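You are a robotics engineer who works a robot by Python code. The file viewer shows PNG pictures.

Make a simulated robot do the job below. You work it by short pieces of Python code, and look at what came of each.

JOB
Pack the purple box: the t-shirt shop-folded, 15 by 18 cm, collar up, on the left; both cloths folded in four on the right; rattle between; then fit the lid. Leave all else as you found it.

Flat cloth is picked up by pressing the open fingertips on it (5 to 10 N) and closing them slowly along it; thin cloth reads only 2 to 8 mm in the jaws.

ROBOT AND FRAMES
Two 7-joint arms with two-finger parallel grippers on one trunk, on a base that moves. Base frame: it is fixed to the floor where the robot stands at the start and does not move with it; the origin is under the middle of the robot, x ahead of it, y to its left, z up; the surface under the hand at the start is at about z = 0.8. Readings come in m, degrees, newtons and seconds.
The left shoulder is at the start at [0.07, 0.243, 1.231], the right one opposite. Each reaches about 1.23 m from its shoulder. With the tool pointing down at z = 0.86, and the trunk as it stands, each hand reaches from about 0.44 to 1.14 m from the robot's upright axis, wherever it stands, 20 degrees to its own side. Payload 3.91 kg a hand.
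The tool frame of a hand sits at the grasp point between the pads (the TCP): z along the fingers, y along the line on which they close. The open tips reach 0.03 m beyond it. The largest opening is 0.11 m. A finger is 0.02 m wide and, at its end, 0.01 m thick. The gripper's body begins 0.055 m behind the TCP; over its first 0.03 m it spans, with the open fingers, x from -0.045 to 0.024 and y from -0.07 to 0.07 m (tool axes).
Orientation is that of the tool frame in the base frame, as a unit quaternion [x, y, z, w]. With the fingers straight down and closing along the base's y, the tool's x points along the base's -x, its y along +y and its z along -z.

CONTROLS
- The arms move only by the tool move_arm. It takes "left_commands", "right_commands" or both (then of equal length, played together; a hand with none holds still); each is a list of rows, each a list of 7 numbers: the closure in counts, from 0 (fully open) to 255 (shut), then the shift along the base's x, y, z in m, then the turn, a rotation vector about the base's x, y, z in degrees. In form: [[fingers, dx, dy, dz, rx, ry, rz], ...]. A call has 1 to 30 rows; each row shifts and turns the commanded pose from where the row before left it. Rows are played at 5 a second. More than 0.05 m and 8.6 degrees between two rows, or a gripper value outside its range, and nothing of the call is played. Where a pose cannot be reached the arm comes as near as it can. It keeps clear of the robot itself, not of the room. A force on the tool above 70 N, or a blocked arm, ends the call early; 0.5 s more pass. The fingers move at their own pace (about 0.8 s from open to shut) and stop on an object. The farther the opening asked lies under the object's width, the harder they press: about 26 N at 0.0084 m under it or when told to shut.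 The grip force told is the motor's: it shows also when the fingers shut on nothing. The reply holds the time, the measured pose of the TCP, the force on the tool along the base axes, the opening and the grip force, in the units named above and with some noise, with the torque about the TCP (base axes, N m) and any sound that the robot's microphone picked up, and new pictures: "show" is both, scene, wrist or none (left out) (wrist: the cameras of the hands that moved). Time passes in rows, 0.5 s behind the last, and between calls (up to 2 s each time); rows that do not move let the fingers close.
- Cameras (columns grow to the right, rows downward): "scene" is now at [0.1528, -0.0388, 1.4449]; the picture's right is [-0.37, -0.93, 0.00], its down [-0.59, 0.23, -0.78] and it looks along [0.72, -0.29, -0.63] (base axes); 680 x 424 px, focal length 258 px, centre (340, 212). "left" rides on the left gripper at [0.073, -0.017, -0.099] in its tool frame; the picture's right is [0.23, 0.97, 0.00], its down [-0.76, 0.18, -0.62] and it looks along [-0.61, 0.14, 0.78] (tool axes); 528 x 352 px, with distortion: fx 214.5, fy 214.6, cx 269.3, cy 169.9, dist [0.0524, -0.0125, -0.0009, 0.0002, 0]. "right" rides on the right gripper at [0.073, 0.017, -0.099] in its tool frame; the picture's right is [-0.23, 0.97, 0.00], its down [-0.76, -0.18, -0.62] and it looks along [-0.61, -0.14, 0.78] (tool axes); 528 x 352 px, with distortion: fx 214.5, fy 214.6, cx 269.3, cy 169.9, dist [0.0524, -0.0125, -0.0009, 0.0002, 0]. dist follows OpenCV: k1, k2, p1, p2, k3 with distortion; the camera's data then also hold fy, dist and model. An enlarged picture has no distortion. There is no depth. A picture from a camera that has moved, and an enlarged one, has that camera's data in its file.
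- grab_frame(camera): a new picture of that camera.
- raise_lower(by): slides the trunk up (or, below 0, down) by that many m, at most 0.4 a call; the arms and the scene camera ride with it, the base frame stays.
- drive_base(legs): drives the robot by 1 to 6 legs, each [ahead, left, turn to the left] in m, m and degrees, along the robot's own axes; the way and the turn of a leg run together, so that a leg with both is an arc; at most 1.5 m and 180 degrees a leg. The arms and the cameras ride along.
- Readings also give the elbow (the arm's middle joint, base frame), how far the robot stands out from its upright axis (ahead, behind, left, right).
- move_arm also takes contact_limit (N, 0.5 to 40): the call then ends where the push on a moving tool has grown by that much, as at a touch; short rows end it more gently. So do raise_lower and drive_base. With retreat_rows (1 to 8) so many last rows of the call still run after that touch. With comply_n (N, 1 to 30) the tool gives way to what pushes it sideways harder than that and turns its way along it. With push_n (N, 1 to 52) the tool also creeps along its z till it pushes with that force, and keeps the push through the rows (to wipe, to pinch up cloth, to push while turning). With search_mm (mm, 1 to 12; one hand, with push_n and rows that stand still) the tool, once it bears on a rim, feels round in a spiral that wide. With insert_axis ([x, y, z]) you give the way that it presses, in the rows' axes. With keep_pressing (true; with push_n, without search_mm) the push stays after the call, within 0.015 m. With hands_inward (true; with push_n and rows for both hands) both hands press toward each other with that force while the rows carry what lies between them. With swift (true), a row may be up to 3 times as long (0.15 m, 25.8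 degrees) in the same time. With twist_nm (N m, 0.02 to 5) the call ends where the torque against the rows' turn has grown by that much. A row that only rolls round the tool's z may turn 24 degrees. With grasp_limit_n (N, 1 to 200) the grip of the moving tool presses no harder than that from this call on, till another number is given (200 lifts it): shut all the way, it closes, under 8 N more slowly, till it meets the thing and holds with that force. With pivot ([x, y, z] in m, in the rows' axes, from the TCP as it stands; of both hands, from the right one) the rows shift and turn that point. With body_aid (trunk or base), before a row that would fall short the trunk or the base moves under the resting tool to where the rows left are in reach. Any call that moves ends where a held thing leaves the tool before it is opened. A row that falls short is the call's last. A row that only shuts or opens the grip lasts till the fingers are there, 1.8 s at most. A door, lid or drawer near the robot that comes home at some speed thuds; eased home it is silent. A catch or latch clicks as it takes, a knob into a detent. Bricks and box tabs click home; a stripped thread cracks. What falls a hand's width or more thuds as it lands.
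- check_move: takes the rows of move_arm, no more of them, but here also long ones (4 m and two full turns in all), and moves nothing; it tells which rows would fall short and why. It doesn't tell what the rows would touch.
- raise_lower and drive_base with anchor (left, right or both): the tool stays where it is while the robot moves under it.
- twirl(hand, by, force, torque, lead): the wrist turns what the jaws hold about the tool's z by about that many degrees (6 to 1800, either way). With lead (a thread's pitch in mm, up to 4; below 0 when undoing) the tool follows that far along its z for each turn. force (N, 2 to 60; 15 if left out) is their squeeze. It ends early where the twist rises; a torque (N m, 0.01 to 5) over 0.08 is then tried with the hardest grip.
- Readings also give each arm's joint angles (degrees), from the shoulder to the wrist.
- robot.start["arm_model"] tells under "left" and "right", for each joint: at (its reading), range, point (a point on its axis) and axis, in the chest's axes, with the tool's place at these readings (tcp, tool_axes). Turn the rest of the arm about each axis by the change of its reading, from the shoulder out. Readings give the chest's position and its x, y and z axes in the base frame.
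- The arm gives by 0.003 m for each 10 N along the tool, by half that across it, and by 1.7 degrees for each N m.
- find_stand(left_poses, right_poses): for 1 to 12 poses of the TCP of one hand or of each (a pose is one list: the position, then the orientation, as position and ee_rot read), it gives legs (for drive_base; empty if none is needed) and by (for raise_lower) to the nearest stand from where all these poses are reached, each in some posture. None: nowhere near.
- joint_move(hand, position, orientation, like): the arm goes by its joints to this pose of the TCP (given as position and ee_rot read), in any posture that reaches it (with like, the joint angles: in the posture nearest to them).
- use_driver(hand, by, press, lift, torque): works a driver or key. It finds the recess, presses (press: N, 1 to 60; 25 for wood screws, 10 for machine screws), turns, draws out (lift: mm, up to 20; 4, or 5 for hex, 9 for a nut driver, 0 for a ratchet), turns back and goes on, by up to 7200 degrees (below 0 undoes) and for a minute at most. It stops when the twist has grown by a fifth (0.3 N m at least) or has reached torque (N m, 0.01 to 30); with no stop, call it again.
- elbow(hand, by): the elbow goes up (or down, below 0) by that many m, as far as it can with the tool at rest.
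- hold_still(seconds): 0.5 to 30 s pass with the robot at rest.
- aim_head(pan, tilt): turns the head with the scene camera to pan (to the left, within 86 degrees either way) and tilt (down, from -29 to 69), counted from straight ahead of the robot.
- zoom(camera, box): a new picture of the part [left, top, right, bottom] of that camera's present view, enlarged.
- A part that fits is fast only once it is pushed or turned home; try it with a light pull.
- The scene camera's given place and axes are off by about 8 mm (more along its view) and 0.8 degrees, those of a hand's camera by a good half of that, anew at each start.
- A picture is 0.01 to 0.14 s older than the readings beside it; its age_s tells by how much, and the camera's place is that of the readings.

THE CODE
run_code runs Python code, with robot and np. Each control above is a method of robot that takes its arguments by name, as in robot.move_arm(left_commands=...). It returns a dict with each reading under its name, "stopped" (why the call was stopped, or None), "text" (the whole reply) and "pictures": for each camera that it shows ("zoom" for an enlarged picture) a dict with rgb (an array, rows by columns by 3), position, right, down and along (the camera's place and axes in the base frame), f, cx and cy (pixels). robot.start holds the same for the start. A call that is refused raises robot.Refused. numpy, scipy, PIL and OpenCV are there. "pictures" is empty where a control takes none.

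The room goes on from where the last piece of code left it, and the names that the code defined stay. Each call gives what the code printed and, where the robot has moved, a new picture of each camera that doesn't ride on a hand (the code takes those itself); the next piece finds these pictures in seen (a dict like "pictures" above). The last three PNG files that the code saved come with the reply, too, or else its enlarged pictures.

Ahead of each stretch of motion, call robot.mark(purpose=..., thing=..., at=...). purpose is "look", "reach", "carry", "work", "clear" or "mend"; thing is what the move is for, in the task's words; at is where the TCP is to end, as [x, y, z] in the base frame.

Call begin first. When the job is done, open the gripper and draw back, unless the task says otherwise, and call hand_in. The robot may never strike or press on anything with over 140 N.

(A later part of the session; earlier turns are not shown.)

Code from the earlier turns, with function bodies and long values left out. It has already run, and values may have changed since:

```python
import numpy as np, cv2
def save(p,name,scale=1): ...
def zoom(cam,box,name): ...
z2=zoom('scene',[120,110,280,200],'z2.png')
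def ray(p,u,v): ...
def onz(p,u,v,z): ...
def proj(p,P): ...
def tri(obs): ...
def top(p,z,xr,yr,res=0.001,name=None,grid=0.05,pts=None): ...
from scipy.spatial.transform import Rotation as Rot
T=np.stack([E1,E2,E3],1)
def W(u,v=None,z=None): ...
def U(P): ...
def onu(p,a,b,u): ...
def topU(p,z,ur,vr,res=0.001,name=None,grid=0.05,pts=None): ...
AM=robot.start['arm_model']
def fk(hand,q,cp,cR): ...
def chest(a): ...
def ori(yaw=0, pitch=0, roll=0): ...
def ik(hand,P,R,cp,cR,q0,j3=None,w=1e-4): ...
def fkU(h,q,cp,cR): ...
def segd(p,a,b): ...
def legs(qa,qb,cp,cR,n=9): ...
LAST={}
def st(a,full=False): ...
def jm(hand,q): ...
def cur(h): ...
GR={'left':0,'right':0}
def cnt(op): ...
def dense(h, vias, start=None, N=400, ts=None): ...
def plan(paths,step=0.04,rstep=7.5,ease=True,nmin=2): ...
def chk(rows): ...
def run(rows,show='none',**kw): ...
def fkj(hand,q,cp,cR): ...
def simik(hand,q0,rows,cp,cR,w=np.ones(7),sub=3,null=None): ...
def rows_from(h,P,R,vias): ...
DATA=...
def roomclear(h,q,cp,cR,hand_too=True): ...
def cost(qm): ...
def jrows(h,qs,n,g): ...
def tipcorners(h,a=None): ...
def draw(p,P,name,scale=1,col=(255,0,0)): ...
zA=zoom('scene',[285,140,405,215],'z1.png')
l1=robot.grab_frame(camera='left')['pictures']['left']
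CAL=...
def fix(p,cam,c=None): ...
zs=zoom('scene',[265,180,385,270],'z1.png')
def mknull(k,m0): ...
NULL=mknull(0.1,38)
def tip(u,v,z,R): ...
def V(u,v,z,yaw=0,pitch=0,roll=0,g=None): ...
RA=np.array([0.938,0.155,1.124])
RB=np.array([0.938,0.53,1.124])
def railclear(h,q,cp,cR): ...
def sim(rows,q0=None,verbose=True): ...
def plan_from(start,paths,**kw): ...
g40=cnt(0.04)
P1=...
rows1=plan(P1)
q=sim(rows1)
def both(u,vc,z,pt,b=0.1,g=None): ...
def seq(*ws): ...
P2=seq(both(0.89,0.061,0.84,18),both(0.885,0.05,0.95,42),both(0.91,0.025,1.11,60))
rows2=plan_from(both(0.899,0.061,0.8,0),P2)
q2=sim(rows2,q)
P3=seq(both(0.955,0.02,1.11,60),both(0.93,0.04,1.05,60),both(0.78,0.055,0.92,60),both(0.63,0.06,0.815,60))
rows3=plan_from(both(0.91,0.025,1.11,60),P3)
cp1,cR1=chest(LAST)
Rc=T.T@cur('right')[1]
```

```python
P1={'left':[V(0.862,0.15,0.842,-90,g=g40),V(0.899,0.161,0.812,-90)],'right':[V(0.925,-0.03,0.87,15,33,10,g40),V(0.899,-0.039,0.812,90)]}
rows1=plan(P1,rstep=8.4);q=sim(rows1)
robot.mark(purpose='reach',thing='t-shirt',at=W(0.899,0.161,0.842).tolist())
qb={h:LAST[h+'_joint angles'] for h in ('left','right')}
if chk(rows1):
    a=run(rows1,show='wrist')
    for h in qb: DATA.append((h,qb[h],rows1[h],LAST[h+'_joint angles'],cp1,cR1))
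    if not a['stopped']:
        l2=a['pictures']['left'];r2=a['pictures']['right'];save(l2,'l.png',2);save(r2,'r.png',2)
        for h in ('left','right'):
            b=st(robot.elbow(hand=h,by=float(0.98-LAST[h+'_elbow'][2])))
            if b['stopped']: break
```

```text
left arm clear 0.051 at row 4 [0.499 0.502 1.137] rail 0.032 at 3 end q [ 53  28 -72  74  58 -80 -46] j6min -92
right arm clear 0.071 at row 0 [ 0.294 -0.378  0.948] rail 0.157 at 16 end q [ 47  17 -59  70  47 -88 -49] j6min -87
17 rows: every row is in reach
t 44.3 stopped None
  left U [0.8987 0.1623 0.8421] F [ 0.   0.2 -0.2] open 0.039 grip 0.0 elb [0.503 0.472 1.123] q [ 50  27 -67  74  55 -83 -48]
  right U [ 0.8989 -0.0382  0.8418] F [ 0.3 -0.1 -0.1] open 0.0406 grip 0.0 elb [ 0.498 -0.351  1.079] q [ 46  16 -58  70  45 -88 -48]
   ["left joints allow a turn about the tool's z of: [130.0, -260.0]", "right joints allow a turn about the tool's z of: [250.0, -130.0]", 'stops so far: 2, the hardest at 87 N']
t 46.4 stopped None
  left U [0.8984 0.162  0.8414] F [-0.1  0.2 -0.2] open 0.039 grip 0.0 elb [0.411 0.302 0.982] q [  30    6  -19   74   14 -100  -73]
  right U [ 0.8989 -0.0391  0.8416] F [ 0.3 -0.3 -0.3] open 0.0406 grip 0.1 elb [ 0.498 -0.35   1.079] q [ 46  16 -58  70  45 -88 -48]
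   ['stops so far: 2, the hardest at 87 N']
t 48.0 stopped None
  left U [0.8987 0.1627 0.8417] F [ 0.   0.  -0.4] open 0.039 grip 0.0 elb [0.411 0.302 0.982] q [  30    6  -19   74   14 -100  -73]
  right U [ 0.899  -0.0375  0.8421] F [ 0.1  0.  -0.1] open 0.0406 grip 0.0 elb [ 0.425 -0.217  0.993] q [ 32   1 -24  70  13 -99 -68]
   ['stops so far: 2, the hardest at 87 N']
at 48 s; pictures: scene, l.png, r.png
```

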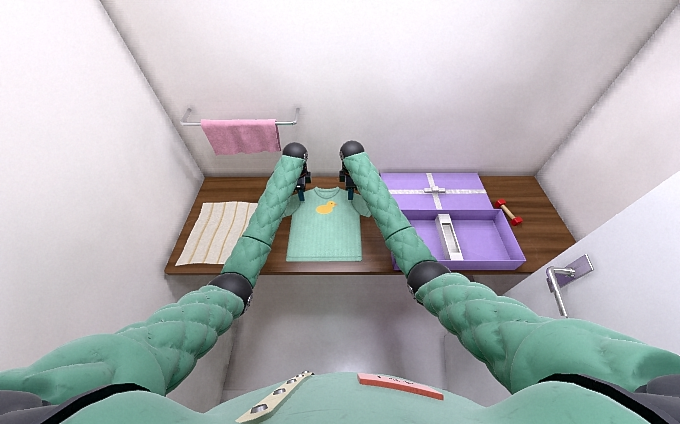

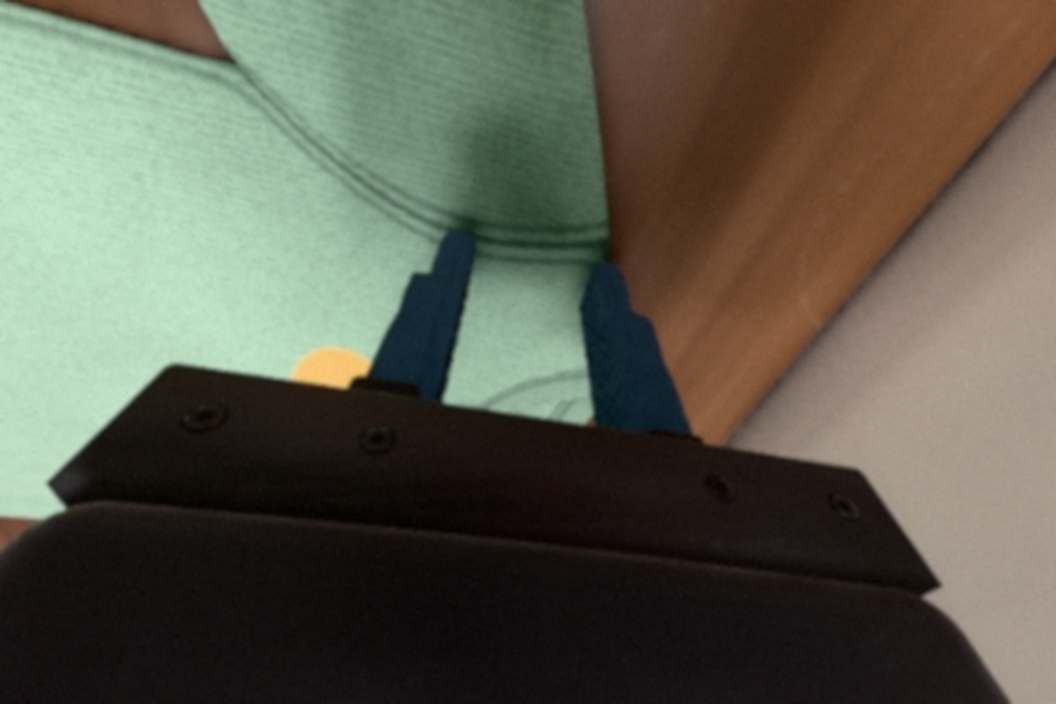

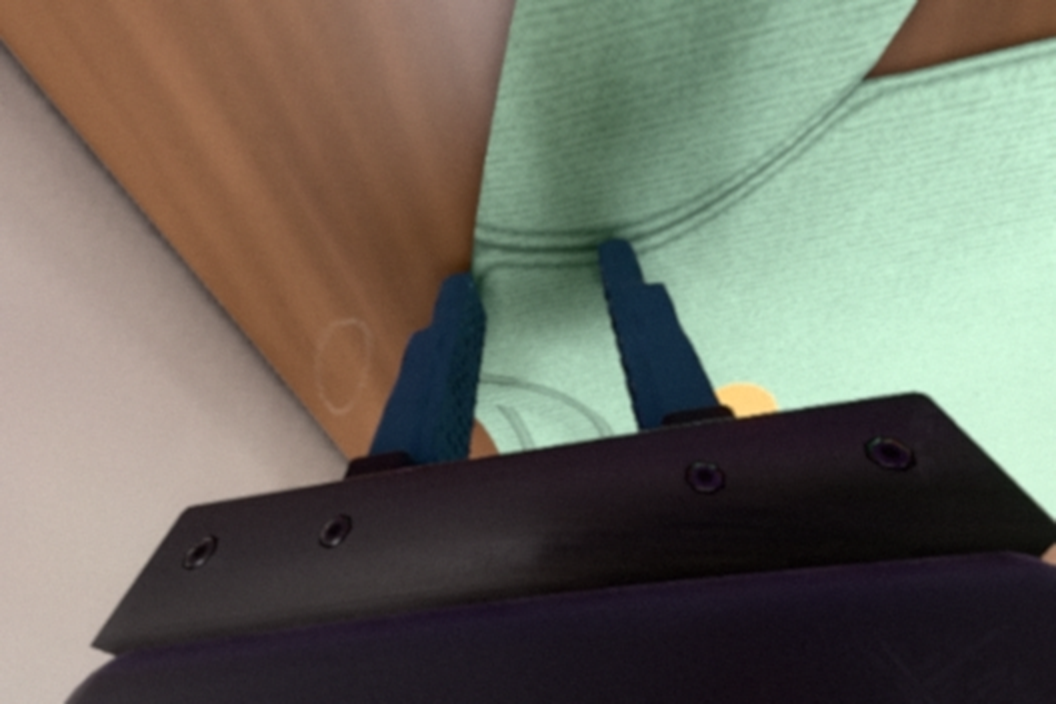

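```python
def pinch(hands,push=7,down=0.006,nwait=5,nclose=8,shift=None,**kw):
    rows={}
    for h in hands:
        g=GR[h];R=cur(h)[1];d=R[:,2]*down
        sh=np.zeros(3) if not shift or h not in shift else np.array(shift[h])/nclose
        rows[h]=[[g,*d,0,0,0]]+[[g,0,0,0,0,0,0]]*nwait+[[float(round(x)),*sh,0,0,0] for x in np.linspace(g,255,nclose+1)[1:]]+[[255,0,0,0,0,0,0]]*2
    return run(rows,show='wrist',push_n=push,**kw)
def wr(a,sc=2):
    for h in ('left','right'):
        if h in a['pictures']: save(a['pictures'][h],h[0]+'.png',sc)
robot.mark(purpose='reach',thing='t-shirt',at=W(0.899,0.161,0.83).tolist())
a=pinch(('left','right'));wr(a)
zoom('scene',[265,170,385,270],'z1.png');
```

```text
t 56.3 stopped None
  left U [0.8989 0.1626 0.8322] F [-1.3 -1.1  6.4] open 0.0057 grip 5.0 elb [0.412 0.302 0.983] q [ 30   6 -20  72  15 -99 -73]
  right U [ 0.8995 -0.0381  0.8314] F [-0.6  0.9  7.5] open 0.006 grip 4.4 elb [ 0.425 -0.217  0.993] q [ 32   1 -24  68  13 -98 -68]
   ["left joints allow a turn about the tool's z of: [120.0, -110.0]", "right joints allow a turn about the tool's z of: [90.0, -120.0]", 'stops so far: 2, the hardest at 87 N']
at 56 s; pictures: scene, l.png, r.png, z1.png
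```

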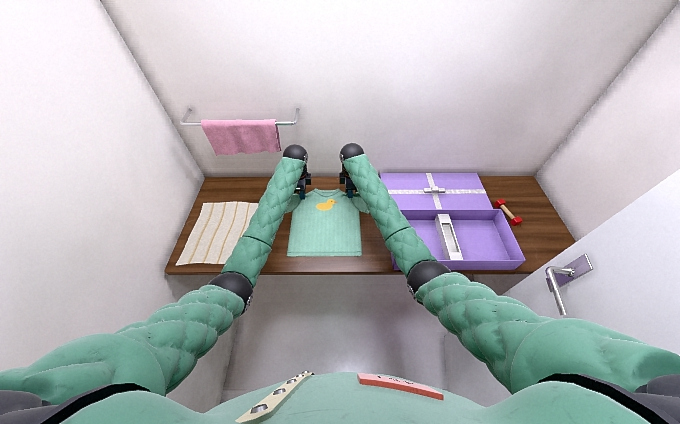

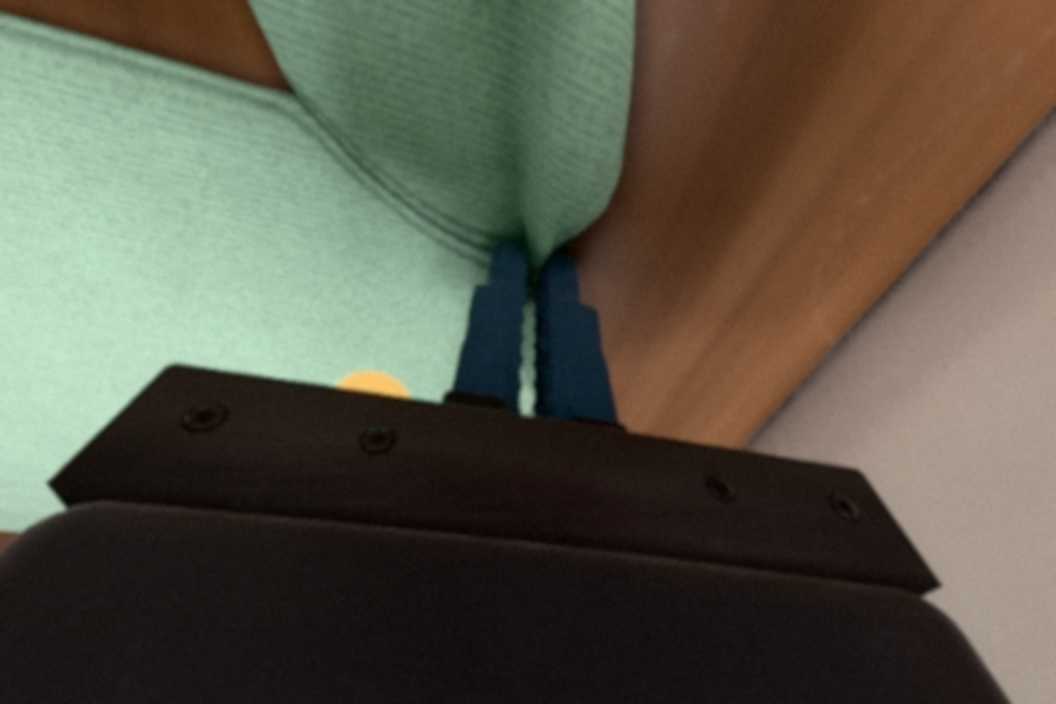

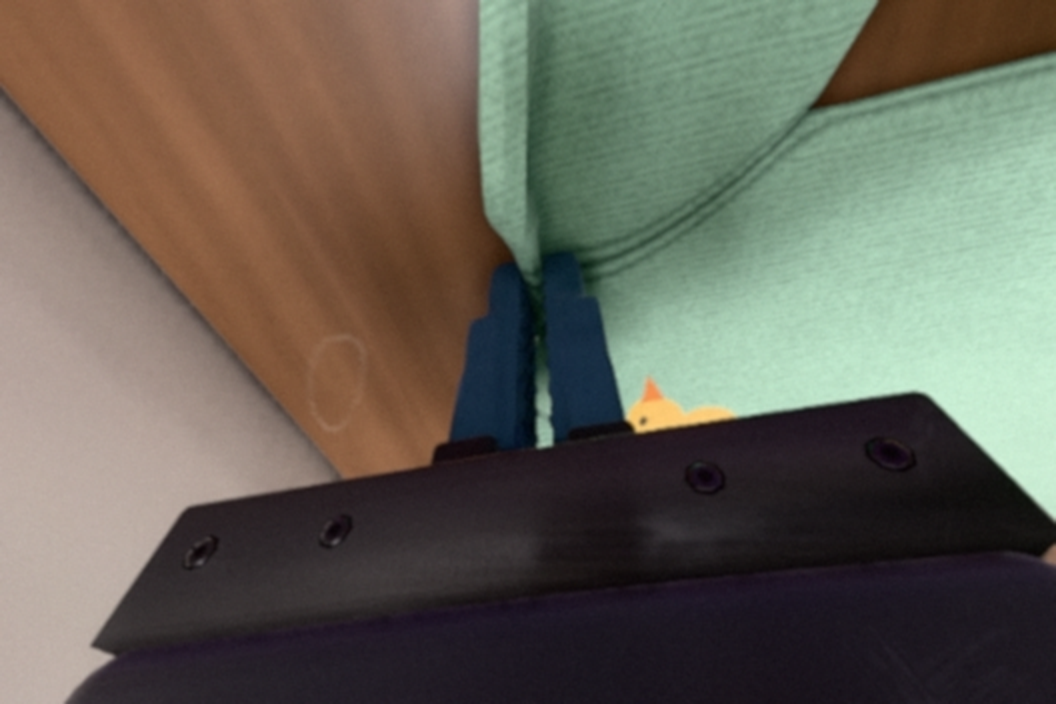

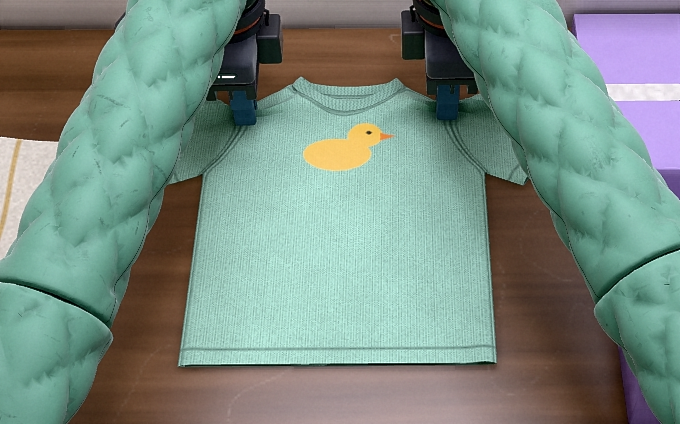

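```python
ZT=0.799
P2=seq(both(0.892,0.061,0.84,18),both(0.887,0.052,0.95,42),both(0.905,0.028,1.108,60))
rows2=plan(P2,step=0.03);q2=sim(rows2)
robot.mark(purpose='work',thing='t-shirt',at=P2['left'][-1][0].tolist())
if chk(rows2):
    a=run(rows2,show='wrist');wr(a)
    zoom('scene',[250,100,410,280],'z1.png');
```

```text
left arm clear 0.138 at row 1 [0.39  0.319 0.971] rail 0.026 at 15 end q [ 24  13 -25 112  -6 -74 -61] j6min -97
right arm clear 0.072 at row 2 [ 0.393 -0.244  0.974] rail 0.160 at 0 end q [ 26  14 -30 111  -6 -74 -56] j6min -96
16 rows: every row is in reach
t 60.3 stopped None
  left U [0.8791 0.1275 1.1203] F [ 0.2 -0.5 -0.3] open 0.0036 grip 26.6 elb [0.342 0.337 0.948] q [ 22  10 -23 112  -8 -73 -64]
  right U [ 0.879  -0.0723  1.1201] F [-0.1  0.3 -0.2] open 0.0036 grip 26.1 elb [ 0.353 -0.311  0.957] q [ 24  11 -27 111  -8 -74 -60]
   ["left joints allow a turn about the tool's z of: [210.0, -40.0]", "right joints allow a turn about the tool's z of: [50.0, -210.0]", 'stops so far: 2, the hardest at 87 N']
at 61 s; pictures: scene, l.png, r.png, z1.png
```

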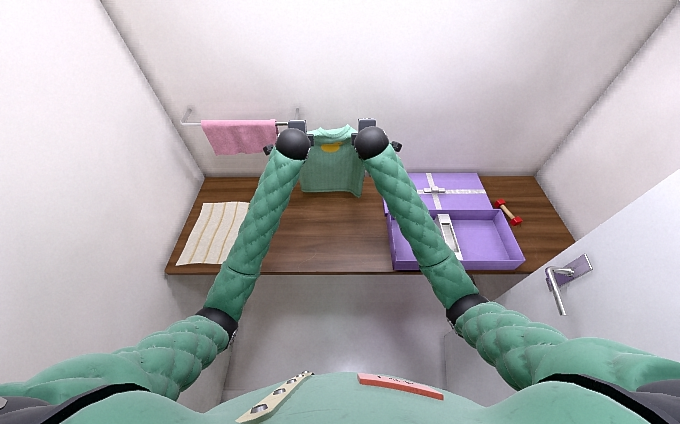

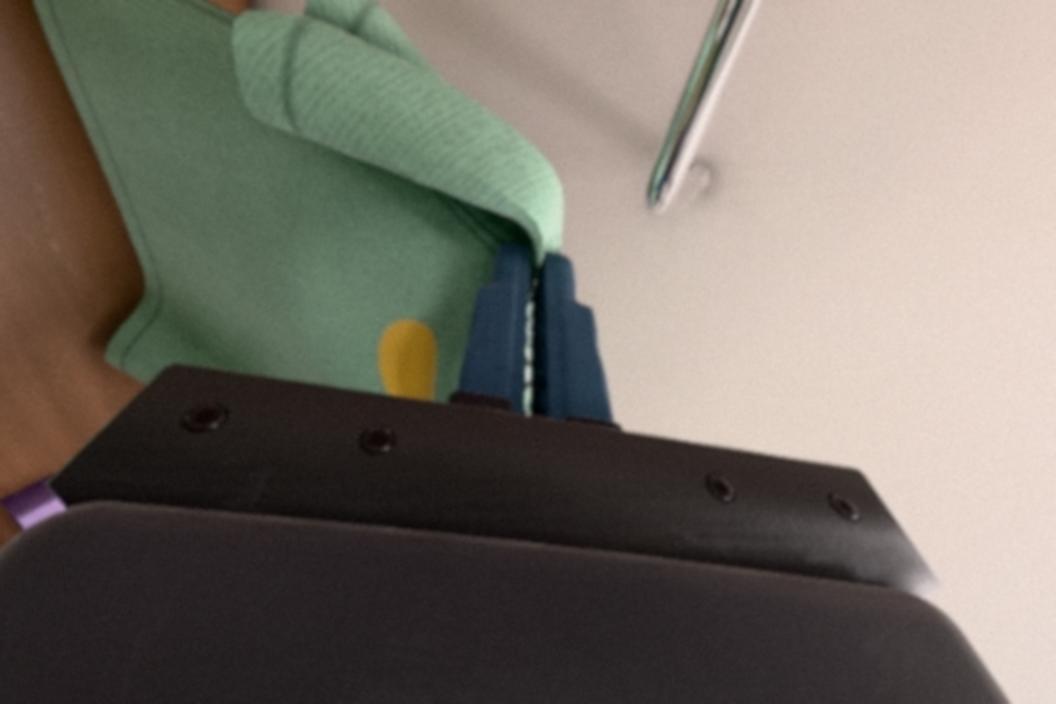

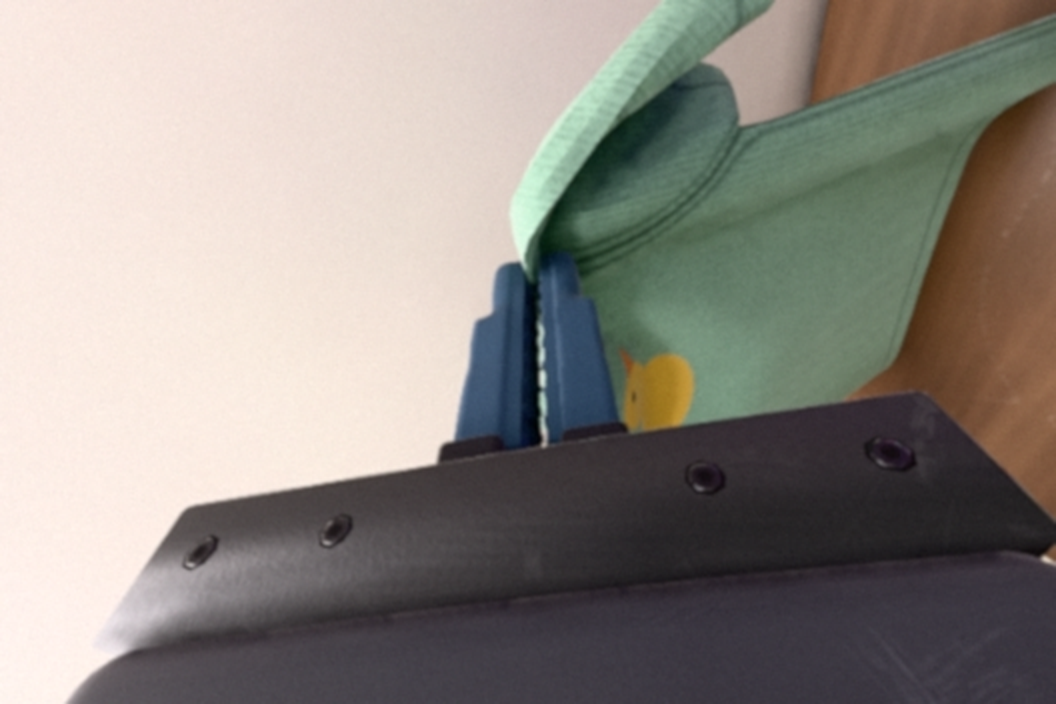

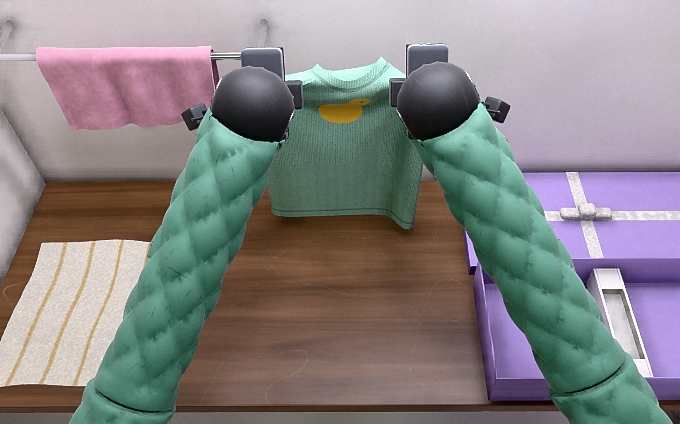

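```python
def Z(cam,box,name):
    return fix(zoom(cam,box,name),cam)
def G(cam): return fix(robot.grab_frame(camera=cam)['pictures'][cam],cam)
def triU(obs):
    X,e=tri(obs); return U(X),e
zz=Z('scene',[250,100,410,280],'z1.png');l3=G('left');r3=G('right')
print('hem R',triU([(zz,410,229),(l3,106/2,357/2)]))
print('hem L',triU([(zz,272,215),(r3,893/2,365/2)]))
print('rail bend',triU([(fix(z2,'scene'),596,137),(l3,655/2,205/2)]), 'mount',triU([(zz,263,25),(l3,700/2,178/2)]))
Z('scene',[285,115,385,205],'z2.png');
```

```text
hem R (array([ 0.8733, -0.0737,  0.8205]), [0.0052, 0.0052])
hem L (array([0.9136, 0.1653, 0.8147]), [0.0049, 0.0049])
rail bend (array([0.9425, 0.1531, 1.1265]), [0.0033, 0.0033]) mount (array([1.0088, 0.1529, 1.1315]), [0.0008, 0.0008])
at 62 s; pictures: z1.png, z2.png
```

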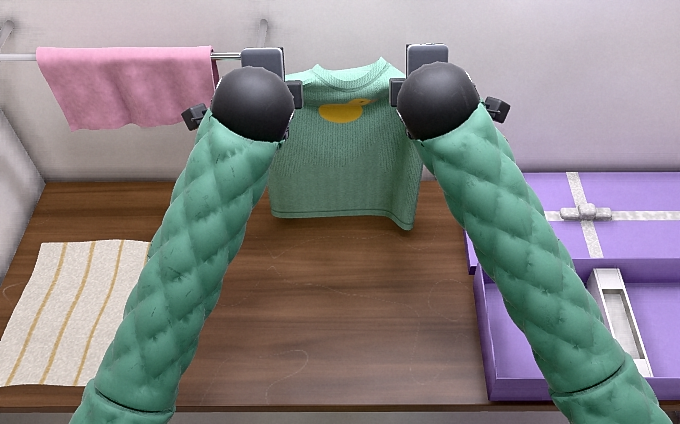

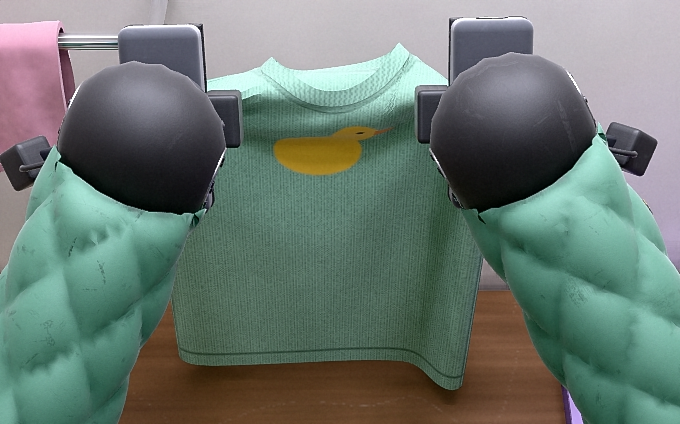

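```python
P3=seq(both(0.962,0.018,1.102,60),both(0.947,0.024,1.076,60),both(0.90,0.05,1.04,60),both(0.83,0.058,0.978,60),both(0.775,0.058,0.925,60))
rows3=plan(P3,step=0.02);q3=sim(rows3)
robot.mark(purpose='work',thing='t-shirt',at=P3['left'][-1][0].tolist())
if chk(rows3):
    a=run(rows3,show='wrist');wr(a)
    Z('scene',[250,160,410,280],'z1.png');
```

```text
left arm clear 0.151 at row 22 [0.156 0.402 0.909] rail 0.014 at 4 end q [  1  17 -25 116 -16 -57 -54] j6min -72
right arm clear 0.122 at row 6 [ 0.364 -0.314  0.966] rail 0.193 at 7 end q [  6  15 -35 113 -22 -62 -47] j6min -72
23 rows: every row is in reach
t 66.8 stopped None
  left U [0.7492 0.1585 0.9397] F [ 0.2 -0.5 -0.1] open 0.0036 grip 25.7 elb [0.151 0.379 0.904] q [  0  14 -23 115 -16 -56 -57]
  right U [ 0.7488 -0.0418  0.9402] F [ 0.   0.7 -0.2] open 0.0036 grip 26.0 elb [ 0.182 -0.316  0.903] q [  5  12 -32 112 -22 -60 -51]
   ["left joints allow a turn about the tool's z of: [220.0, -50.0]", "right joints allow a turn about the tool's z of: [50.0, -220.0]", 'stops so far: 2, the hardest at 87 N']
at 68 s; pictures: scene, l.png, r.png, z1.png
```

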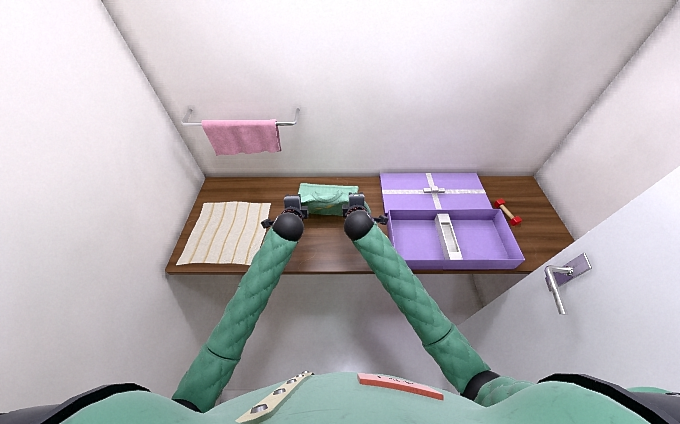

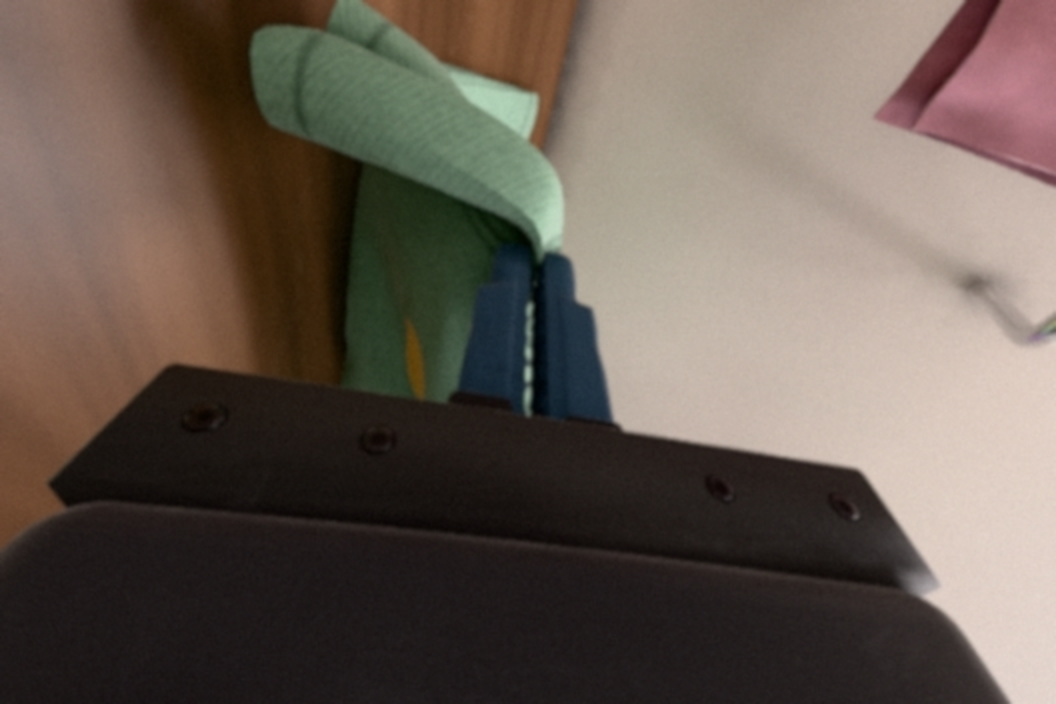

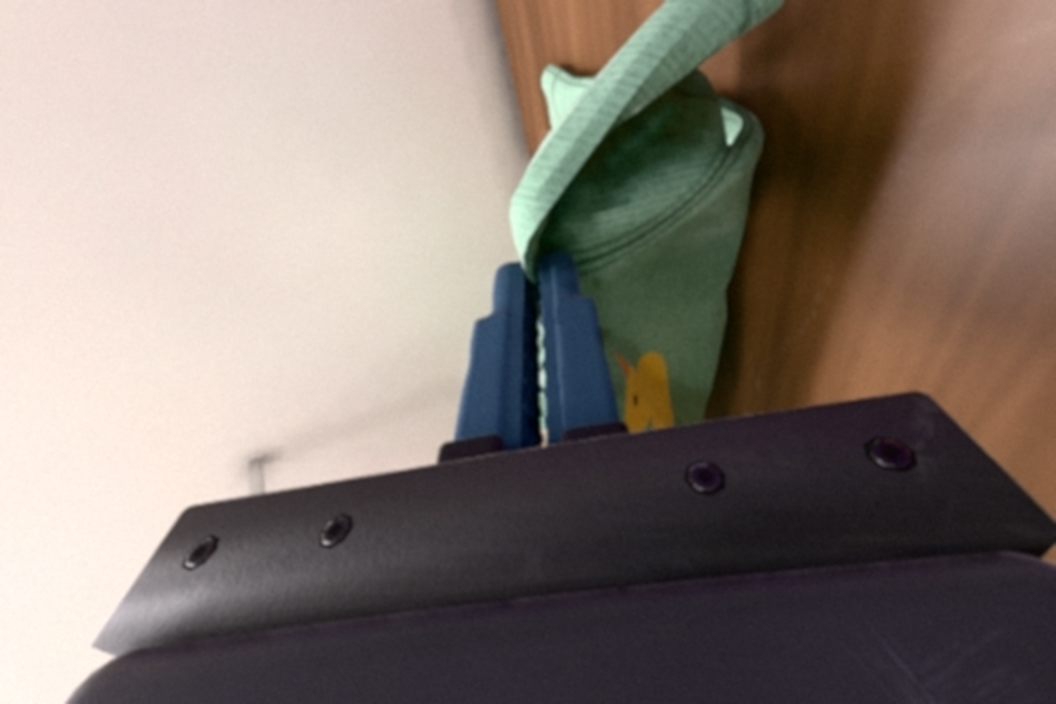

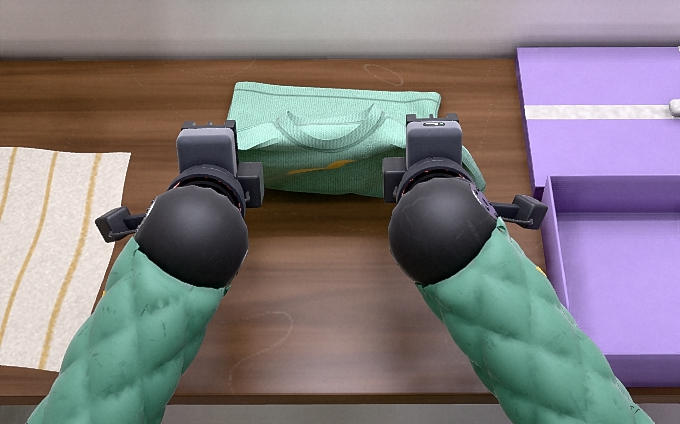

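```python
zz=Z('scene',[250,160,410,280],'z1.png')
print(U(onz(zz,236,82,0.803)),U(onz(zz,441,92,0.803)))
P4=seq(both(0.72,0.058,0.872,53),both(0.658,0.058,0.821,45))
rows4=plan(P4,step=0.018);q4=sim(rows4)
robot.mark(purpose='work',thing='t-shirt',at=P4['left'][-1][0].tolist())
if chk(rows4):
    a=run(rows4,show='wrist');wr(a)
    Z('scene',[250,160,410,280],'z1.png');
```

```text
[0.978  0.1773 0.803 ] [ 0.9588 -0.0779  0.803 ]
left arm clear 0.155 at row 9 [0.059 0.398 0.908] rail 0.228 at 0 end q [ -9  16 -24 118 -12 -63 -57] j6min -63
right arm clear 0.104 at row 9 [ 0.096 -0.334  0.903] rail 0.291 at 0 end q [ -4  14 -34 115 -18 -67 -50] j6min -67
10 rows: every row is in reach
t 70.1 stopped None
  left U [0.6364 0.1583 0.8417] F [ 0.4 -0.5 -0.1] open 0.0036 grip 26.0 elb [0.063 0.396 0.908] q [ -9  16 -24 117 -12 -63 -58]
  right U [ 0.6371 -0.0427  0.8421] F [ 0.4  0.5 -0.2] open 0.0036 grip 26.4 elb [ 0.099 -0.333  0.9  ] q [ -4  14 -34 114 -18 -67 -51]
   ["left joints allow a turn about the tool's z of: [220.0, -50.0]", "right joints allow a turn about the tool's z of: [50.0, -220.0]", 'stops so far: 2, the hardest at 87 N']
at 70 s; pictures: scene, l.png, r.png, z1.png
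```

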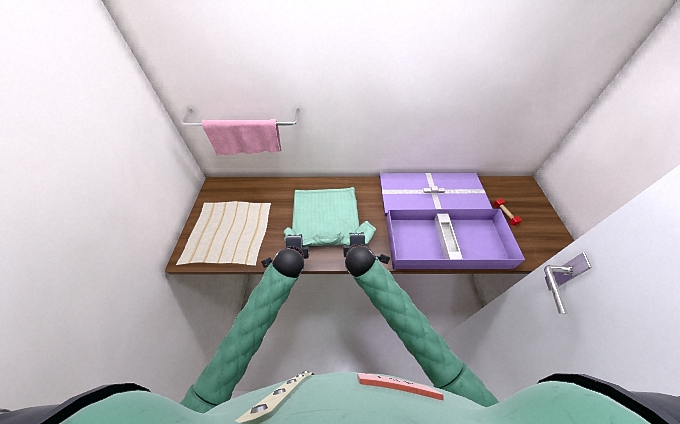

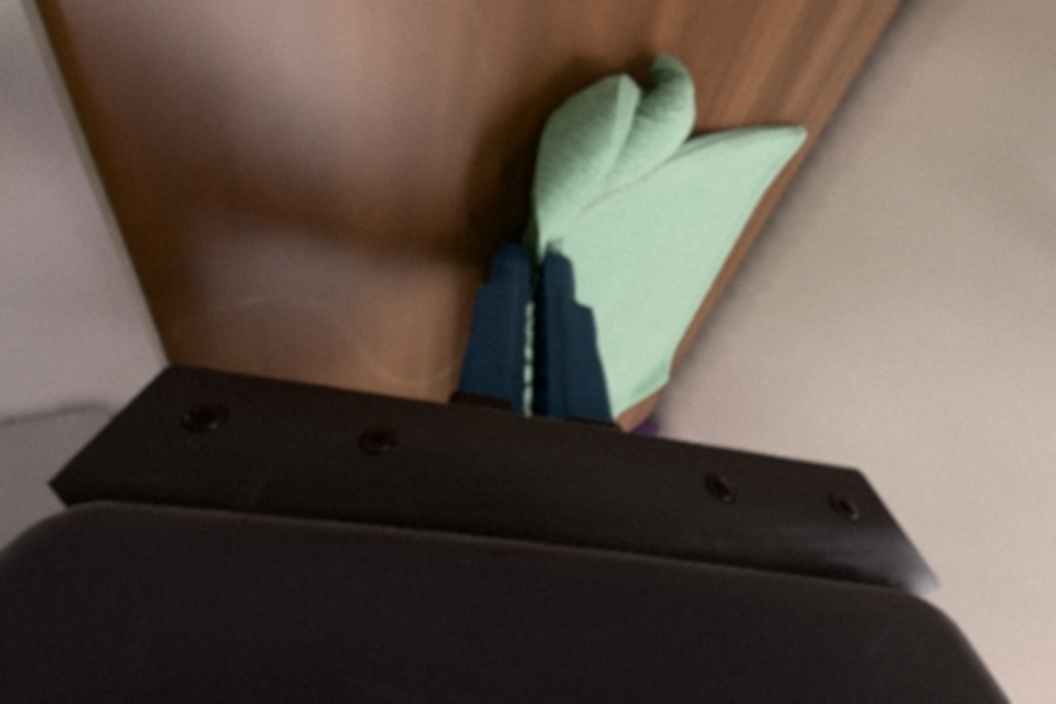

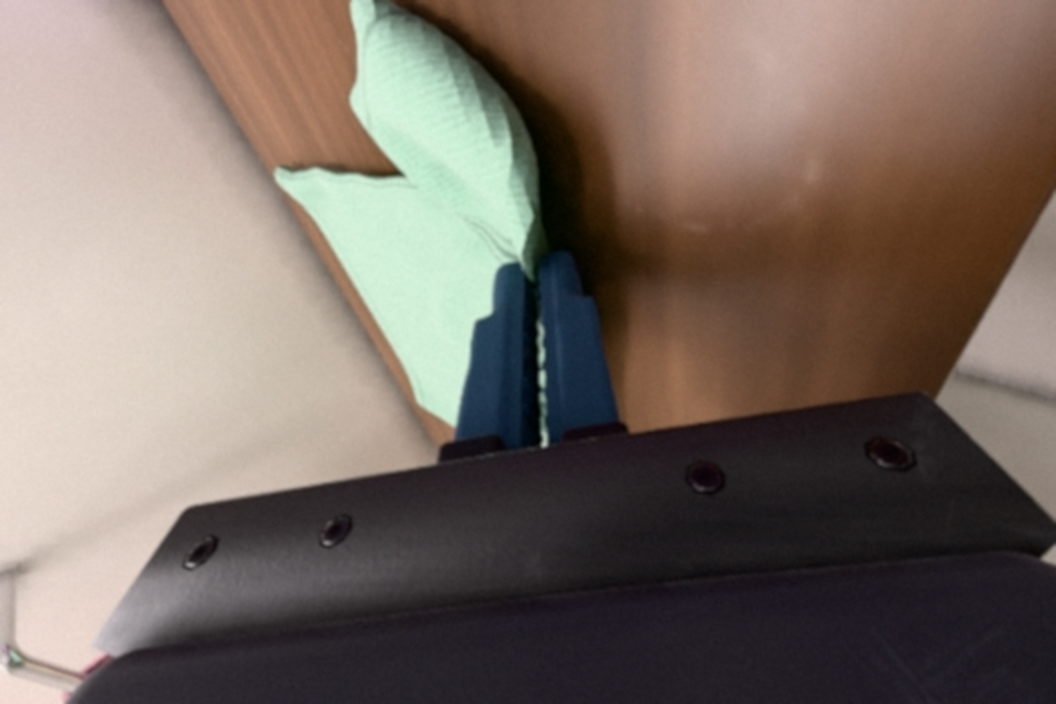

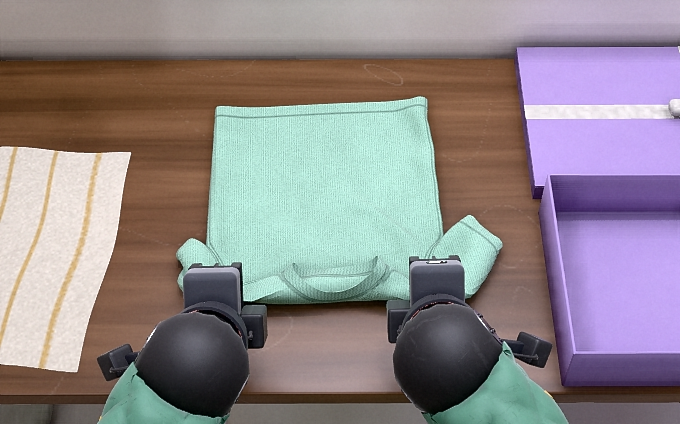

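```python
Z('left',[220,10,420,140],'z1.png');Z('scene',[270,215,330,255],'z2.png');Z('right',[120,0,320,140],'z3.png');
```

```text
at 70 s; pictures: z1.png, z2.png, z3.png
```

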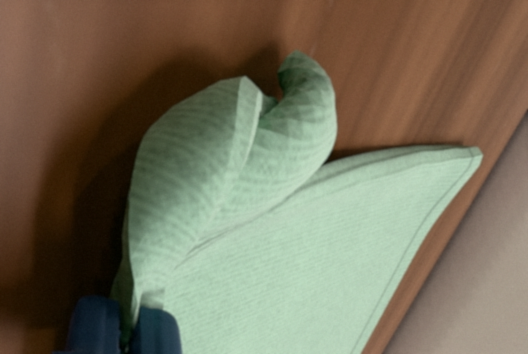

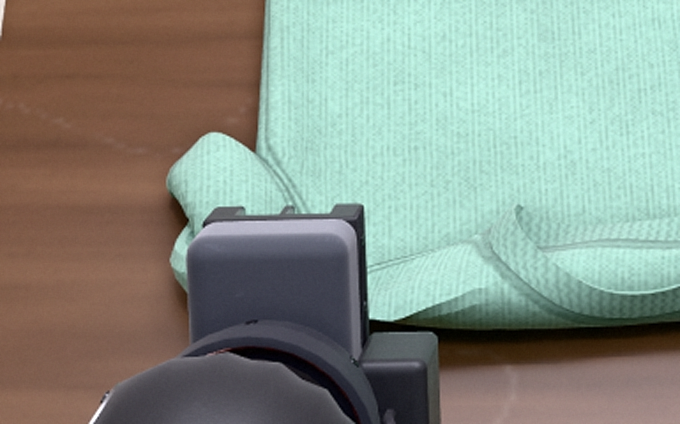

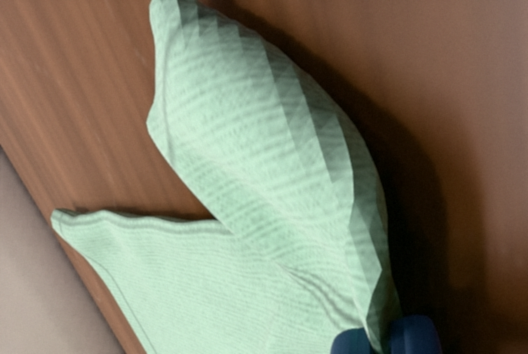

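```python
robot.mark(purpose='mend',thing='t-shirt sleeve',at=V(0.675,0.158,0.88,-130,50)[0].tolist())
rows=plan({'left':[V(0.675,0.158,0.88,-130,50)]});sim(rows)
if chk(rows):
    a=run(rows,show='wrist');wr(a)
    Z('scene',[250,160,410,280],'z1.png');
```

```text
left arm clear 0.050 at row 6 [0.142 0.503 0.945] rail 0.319 at 6 end q [  0  29 -36 121 -12 -67 -81] j6min -67
7 rows: every row is in reach
t 72.4 stopped None
  left U [0.6522 0.1579 0.9001] F [ 0.4 -2.2 -1.2] open 0.0036 grip 25.7 elb [0.144 0.498 0.946] q [  0  28 -36 122 -13 -68 -81]
  right U [ 0.6371 -0.0416  0.8425] F [0.2 2.1 0.5] open 0.0036 grip 26.5 elb [ 0.098 -0.333  0.901] q [ -4  14 -34 115 -18 -67 -51]
   ["left joints allow a turn about the tool's z of: [180.0, -90.0]", 'stops so far: 2, the hardest at 87 N']
at 73 s; pictures: scene, l.png, z1.png
```

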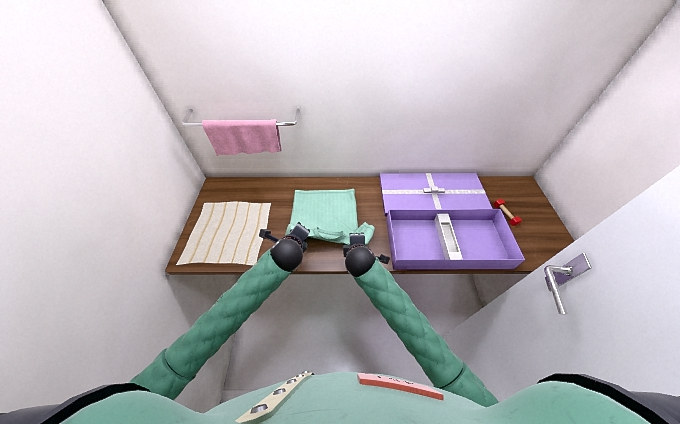

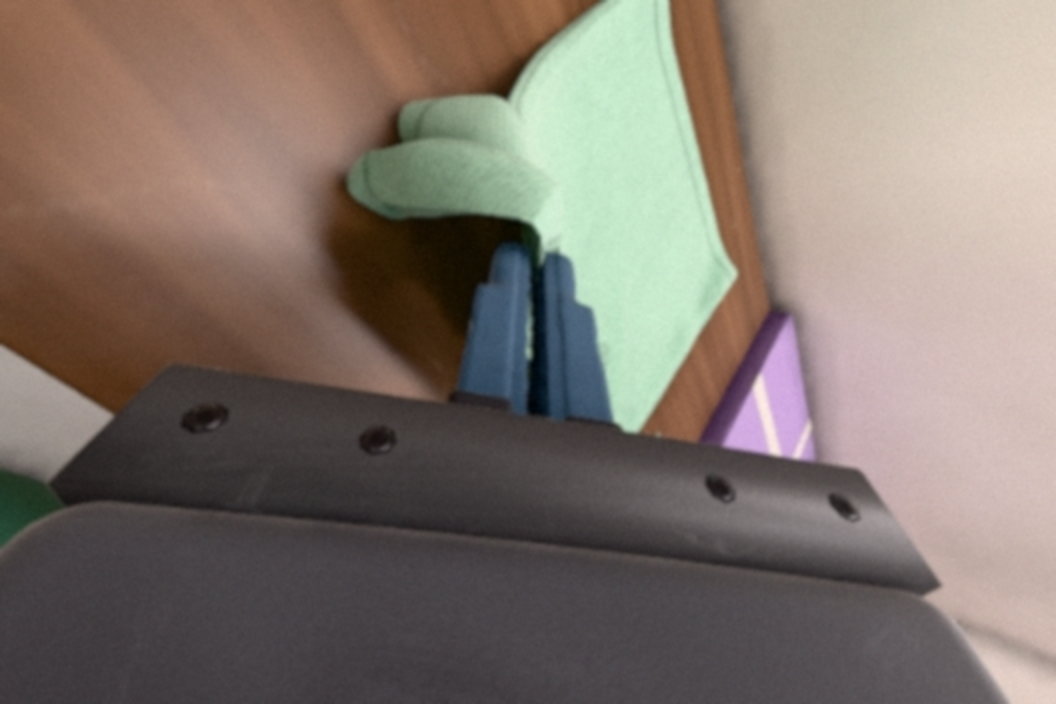

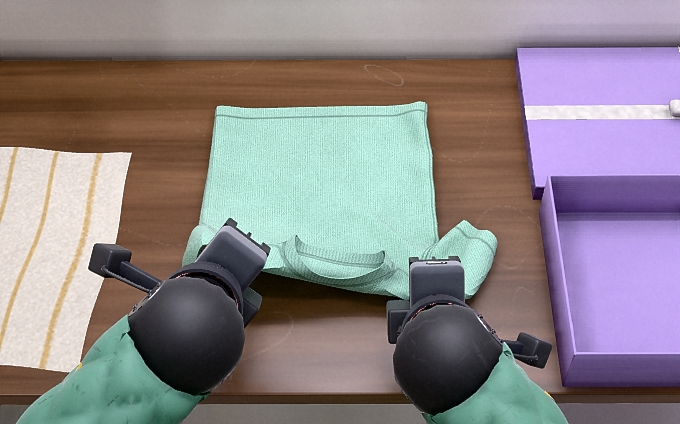

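```python
vs=[V(0.668,0.135,0.858,-125,50),V(0.66,0.108,0.822,-115,47),V(0.655,0.156,0.821,-100,45)]
robot.mark(purpose='mend',thing='t-shirt sleeve',at=vs[-1][0].tolist())
rows=plan({'left':vs},step=0.016);sim(rows)
if chk(rows):
    a=run(rows,show='wrist');wr(a)
    Z('scene',[250,160,410,280],'z1.png');
```

```text
left arm clear 0.061 at row 0 [0.137 0.492 0.94 ] rail 0.324 at 0 end q [ -8  19 -27 118 -13 -64 -63] j6min -67
13 rows: every row is in reach
t 75.9 stopped None
  left U [0.6333 0.1565 0.8416] F [ 0.3 -0.6 -0.2] open 0.0034 grip 26.2 elb [0.076 0.421 0.915] q [ -8  19 -27 118 -13 -64 -63]
  right U [ 0.6374 -0.0423  0.8422] F [ 0.   0.2 -0.2] open 0.0036 grip 26.2 elb [ 0.099 -0.333  0.901] q [ -4  14 -34 114 -18 -67 -51]
   ["left joints allow a turn about the tool's z of: [210.0, -60.0]", 'stops so far: 2, the hardest at 87 N']
at 76 s; pictures: scene, l.png, z1.png
```

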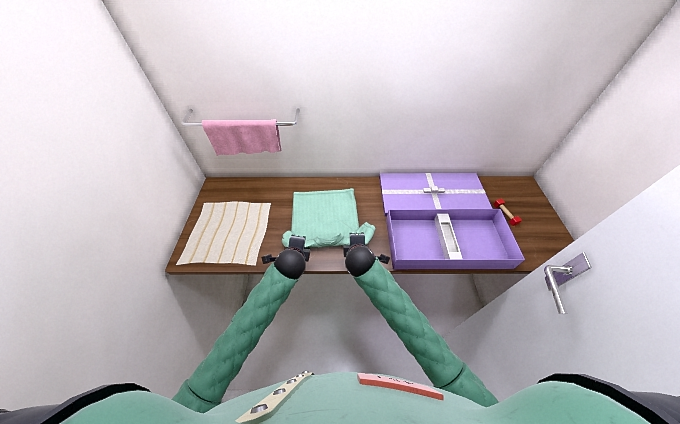

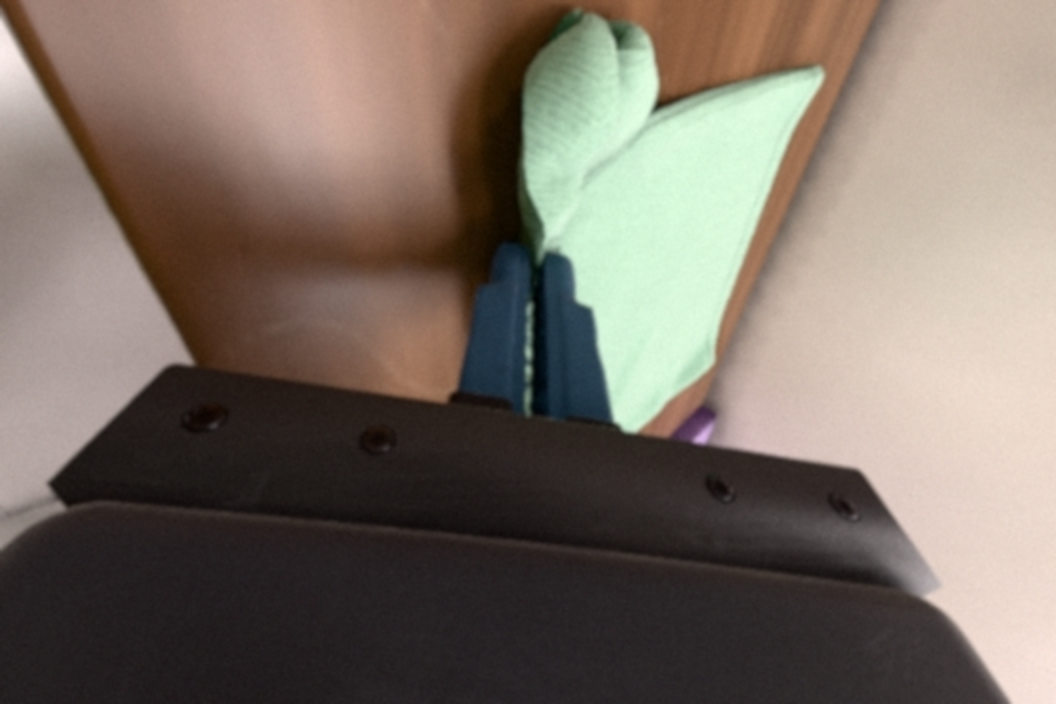

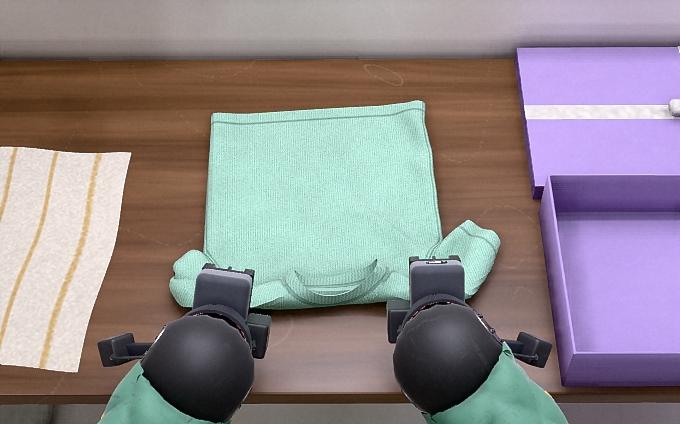

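```python
g30=cnt(0.03)
robot.mark(purpose='clear',thing='t-shirt',at=V(0.59,0.16,0.86,-90,42)[0].tolist())
rows=plan({'left':[V(0.645,0.157,0.824,-98,45,0,g30),V(0.61,0.158,0.832,-94,45),V(0.58,0.165,0.86,-90,40,0,g40)],'right':[V(0.648,-0.042,0.824,90,45,0,g30),V(0.61,-0.042,0.832,90,45),V(0.58,-0.045,0.86,90,40,0,g40)]},step=0.015)
for h in rows: 
    rows[h]=[[g30,0,0,0.002,0,0,0]]+[[min(r[0],g30)]+r[1:] for r in rows[h]]
sim(rows)
if chk(rows):
    a=run(rows,show='wrist')
    zz=Z('scene',[250,160,410,280],'z1.png');topU(zz,0.803,(0.54,1.04),(-0.22,0.32),0.0006,'t1.png')
```

```text
left arm clear 0.130 at row 0 [0.073 0.423 0.914] rail 0.345 at 0 end q [-14  18 -24 128 -10 -73 -59] j6min -72
right arm clear 0.086 at row 7 [ 0.048 -0.341  0.907] rail 0.389 at 0 end q [ -9  15 -34 125 -17 -77 -53] j6min -76
9 rows: every row is in reach
t 78.3 stopped None
  left U [0.561  0.1648 0.8852] F [0.5 0.  0. ] open 0.0387 grip 0.0 elb [0.017 0.414 0.92 ] q [-14  18 -24 128 -10 -73 -58]
  right U [ 0.5604 -0.0454  0.8851] F [-0.2  0.1 -0.2] open 0.0406 grip 0.0 elb [ 0.051 -0.339  0.904] q [ -9  14 -34 125 -17 -77 -53]
   ["left joints allow a turn about the tool's z of: [210.0, -50.0]", "right joints allow a turn about the tool's z of: [40.0, -220.0]", 'stops so far: 2, the hardest at 87 N']
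at 78 s; pictures: scene, z1.png, t1.png
```

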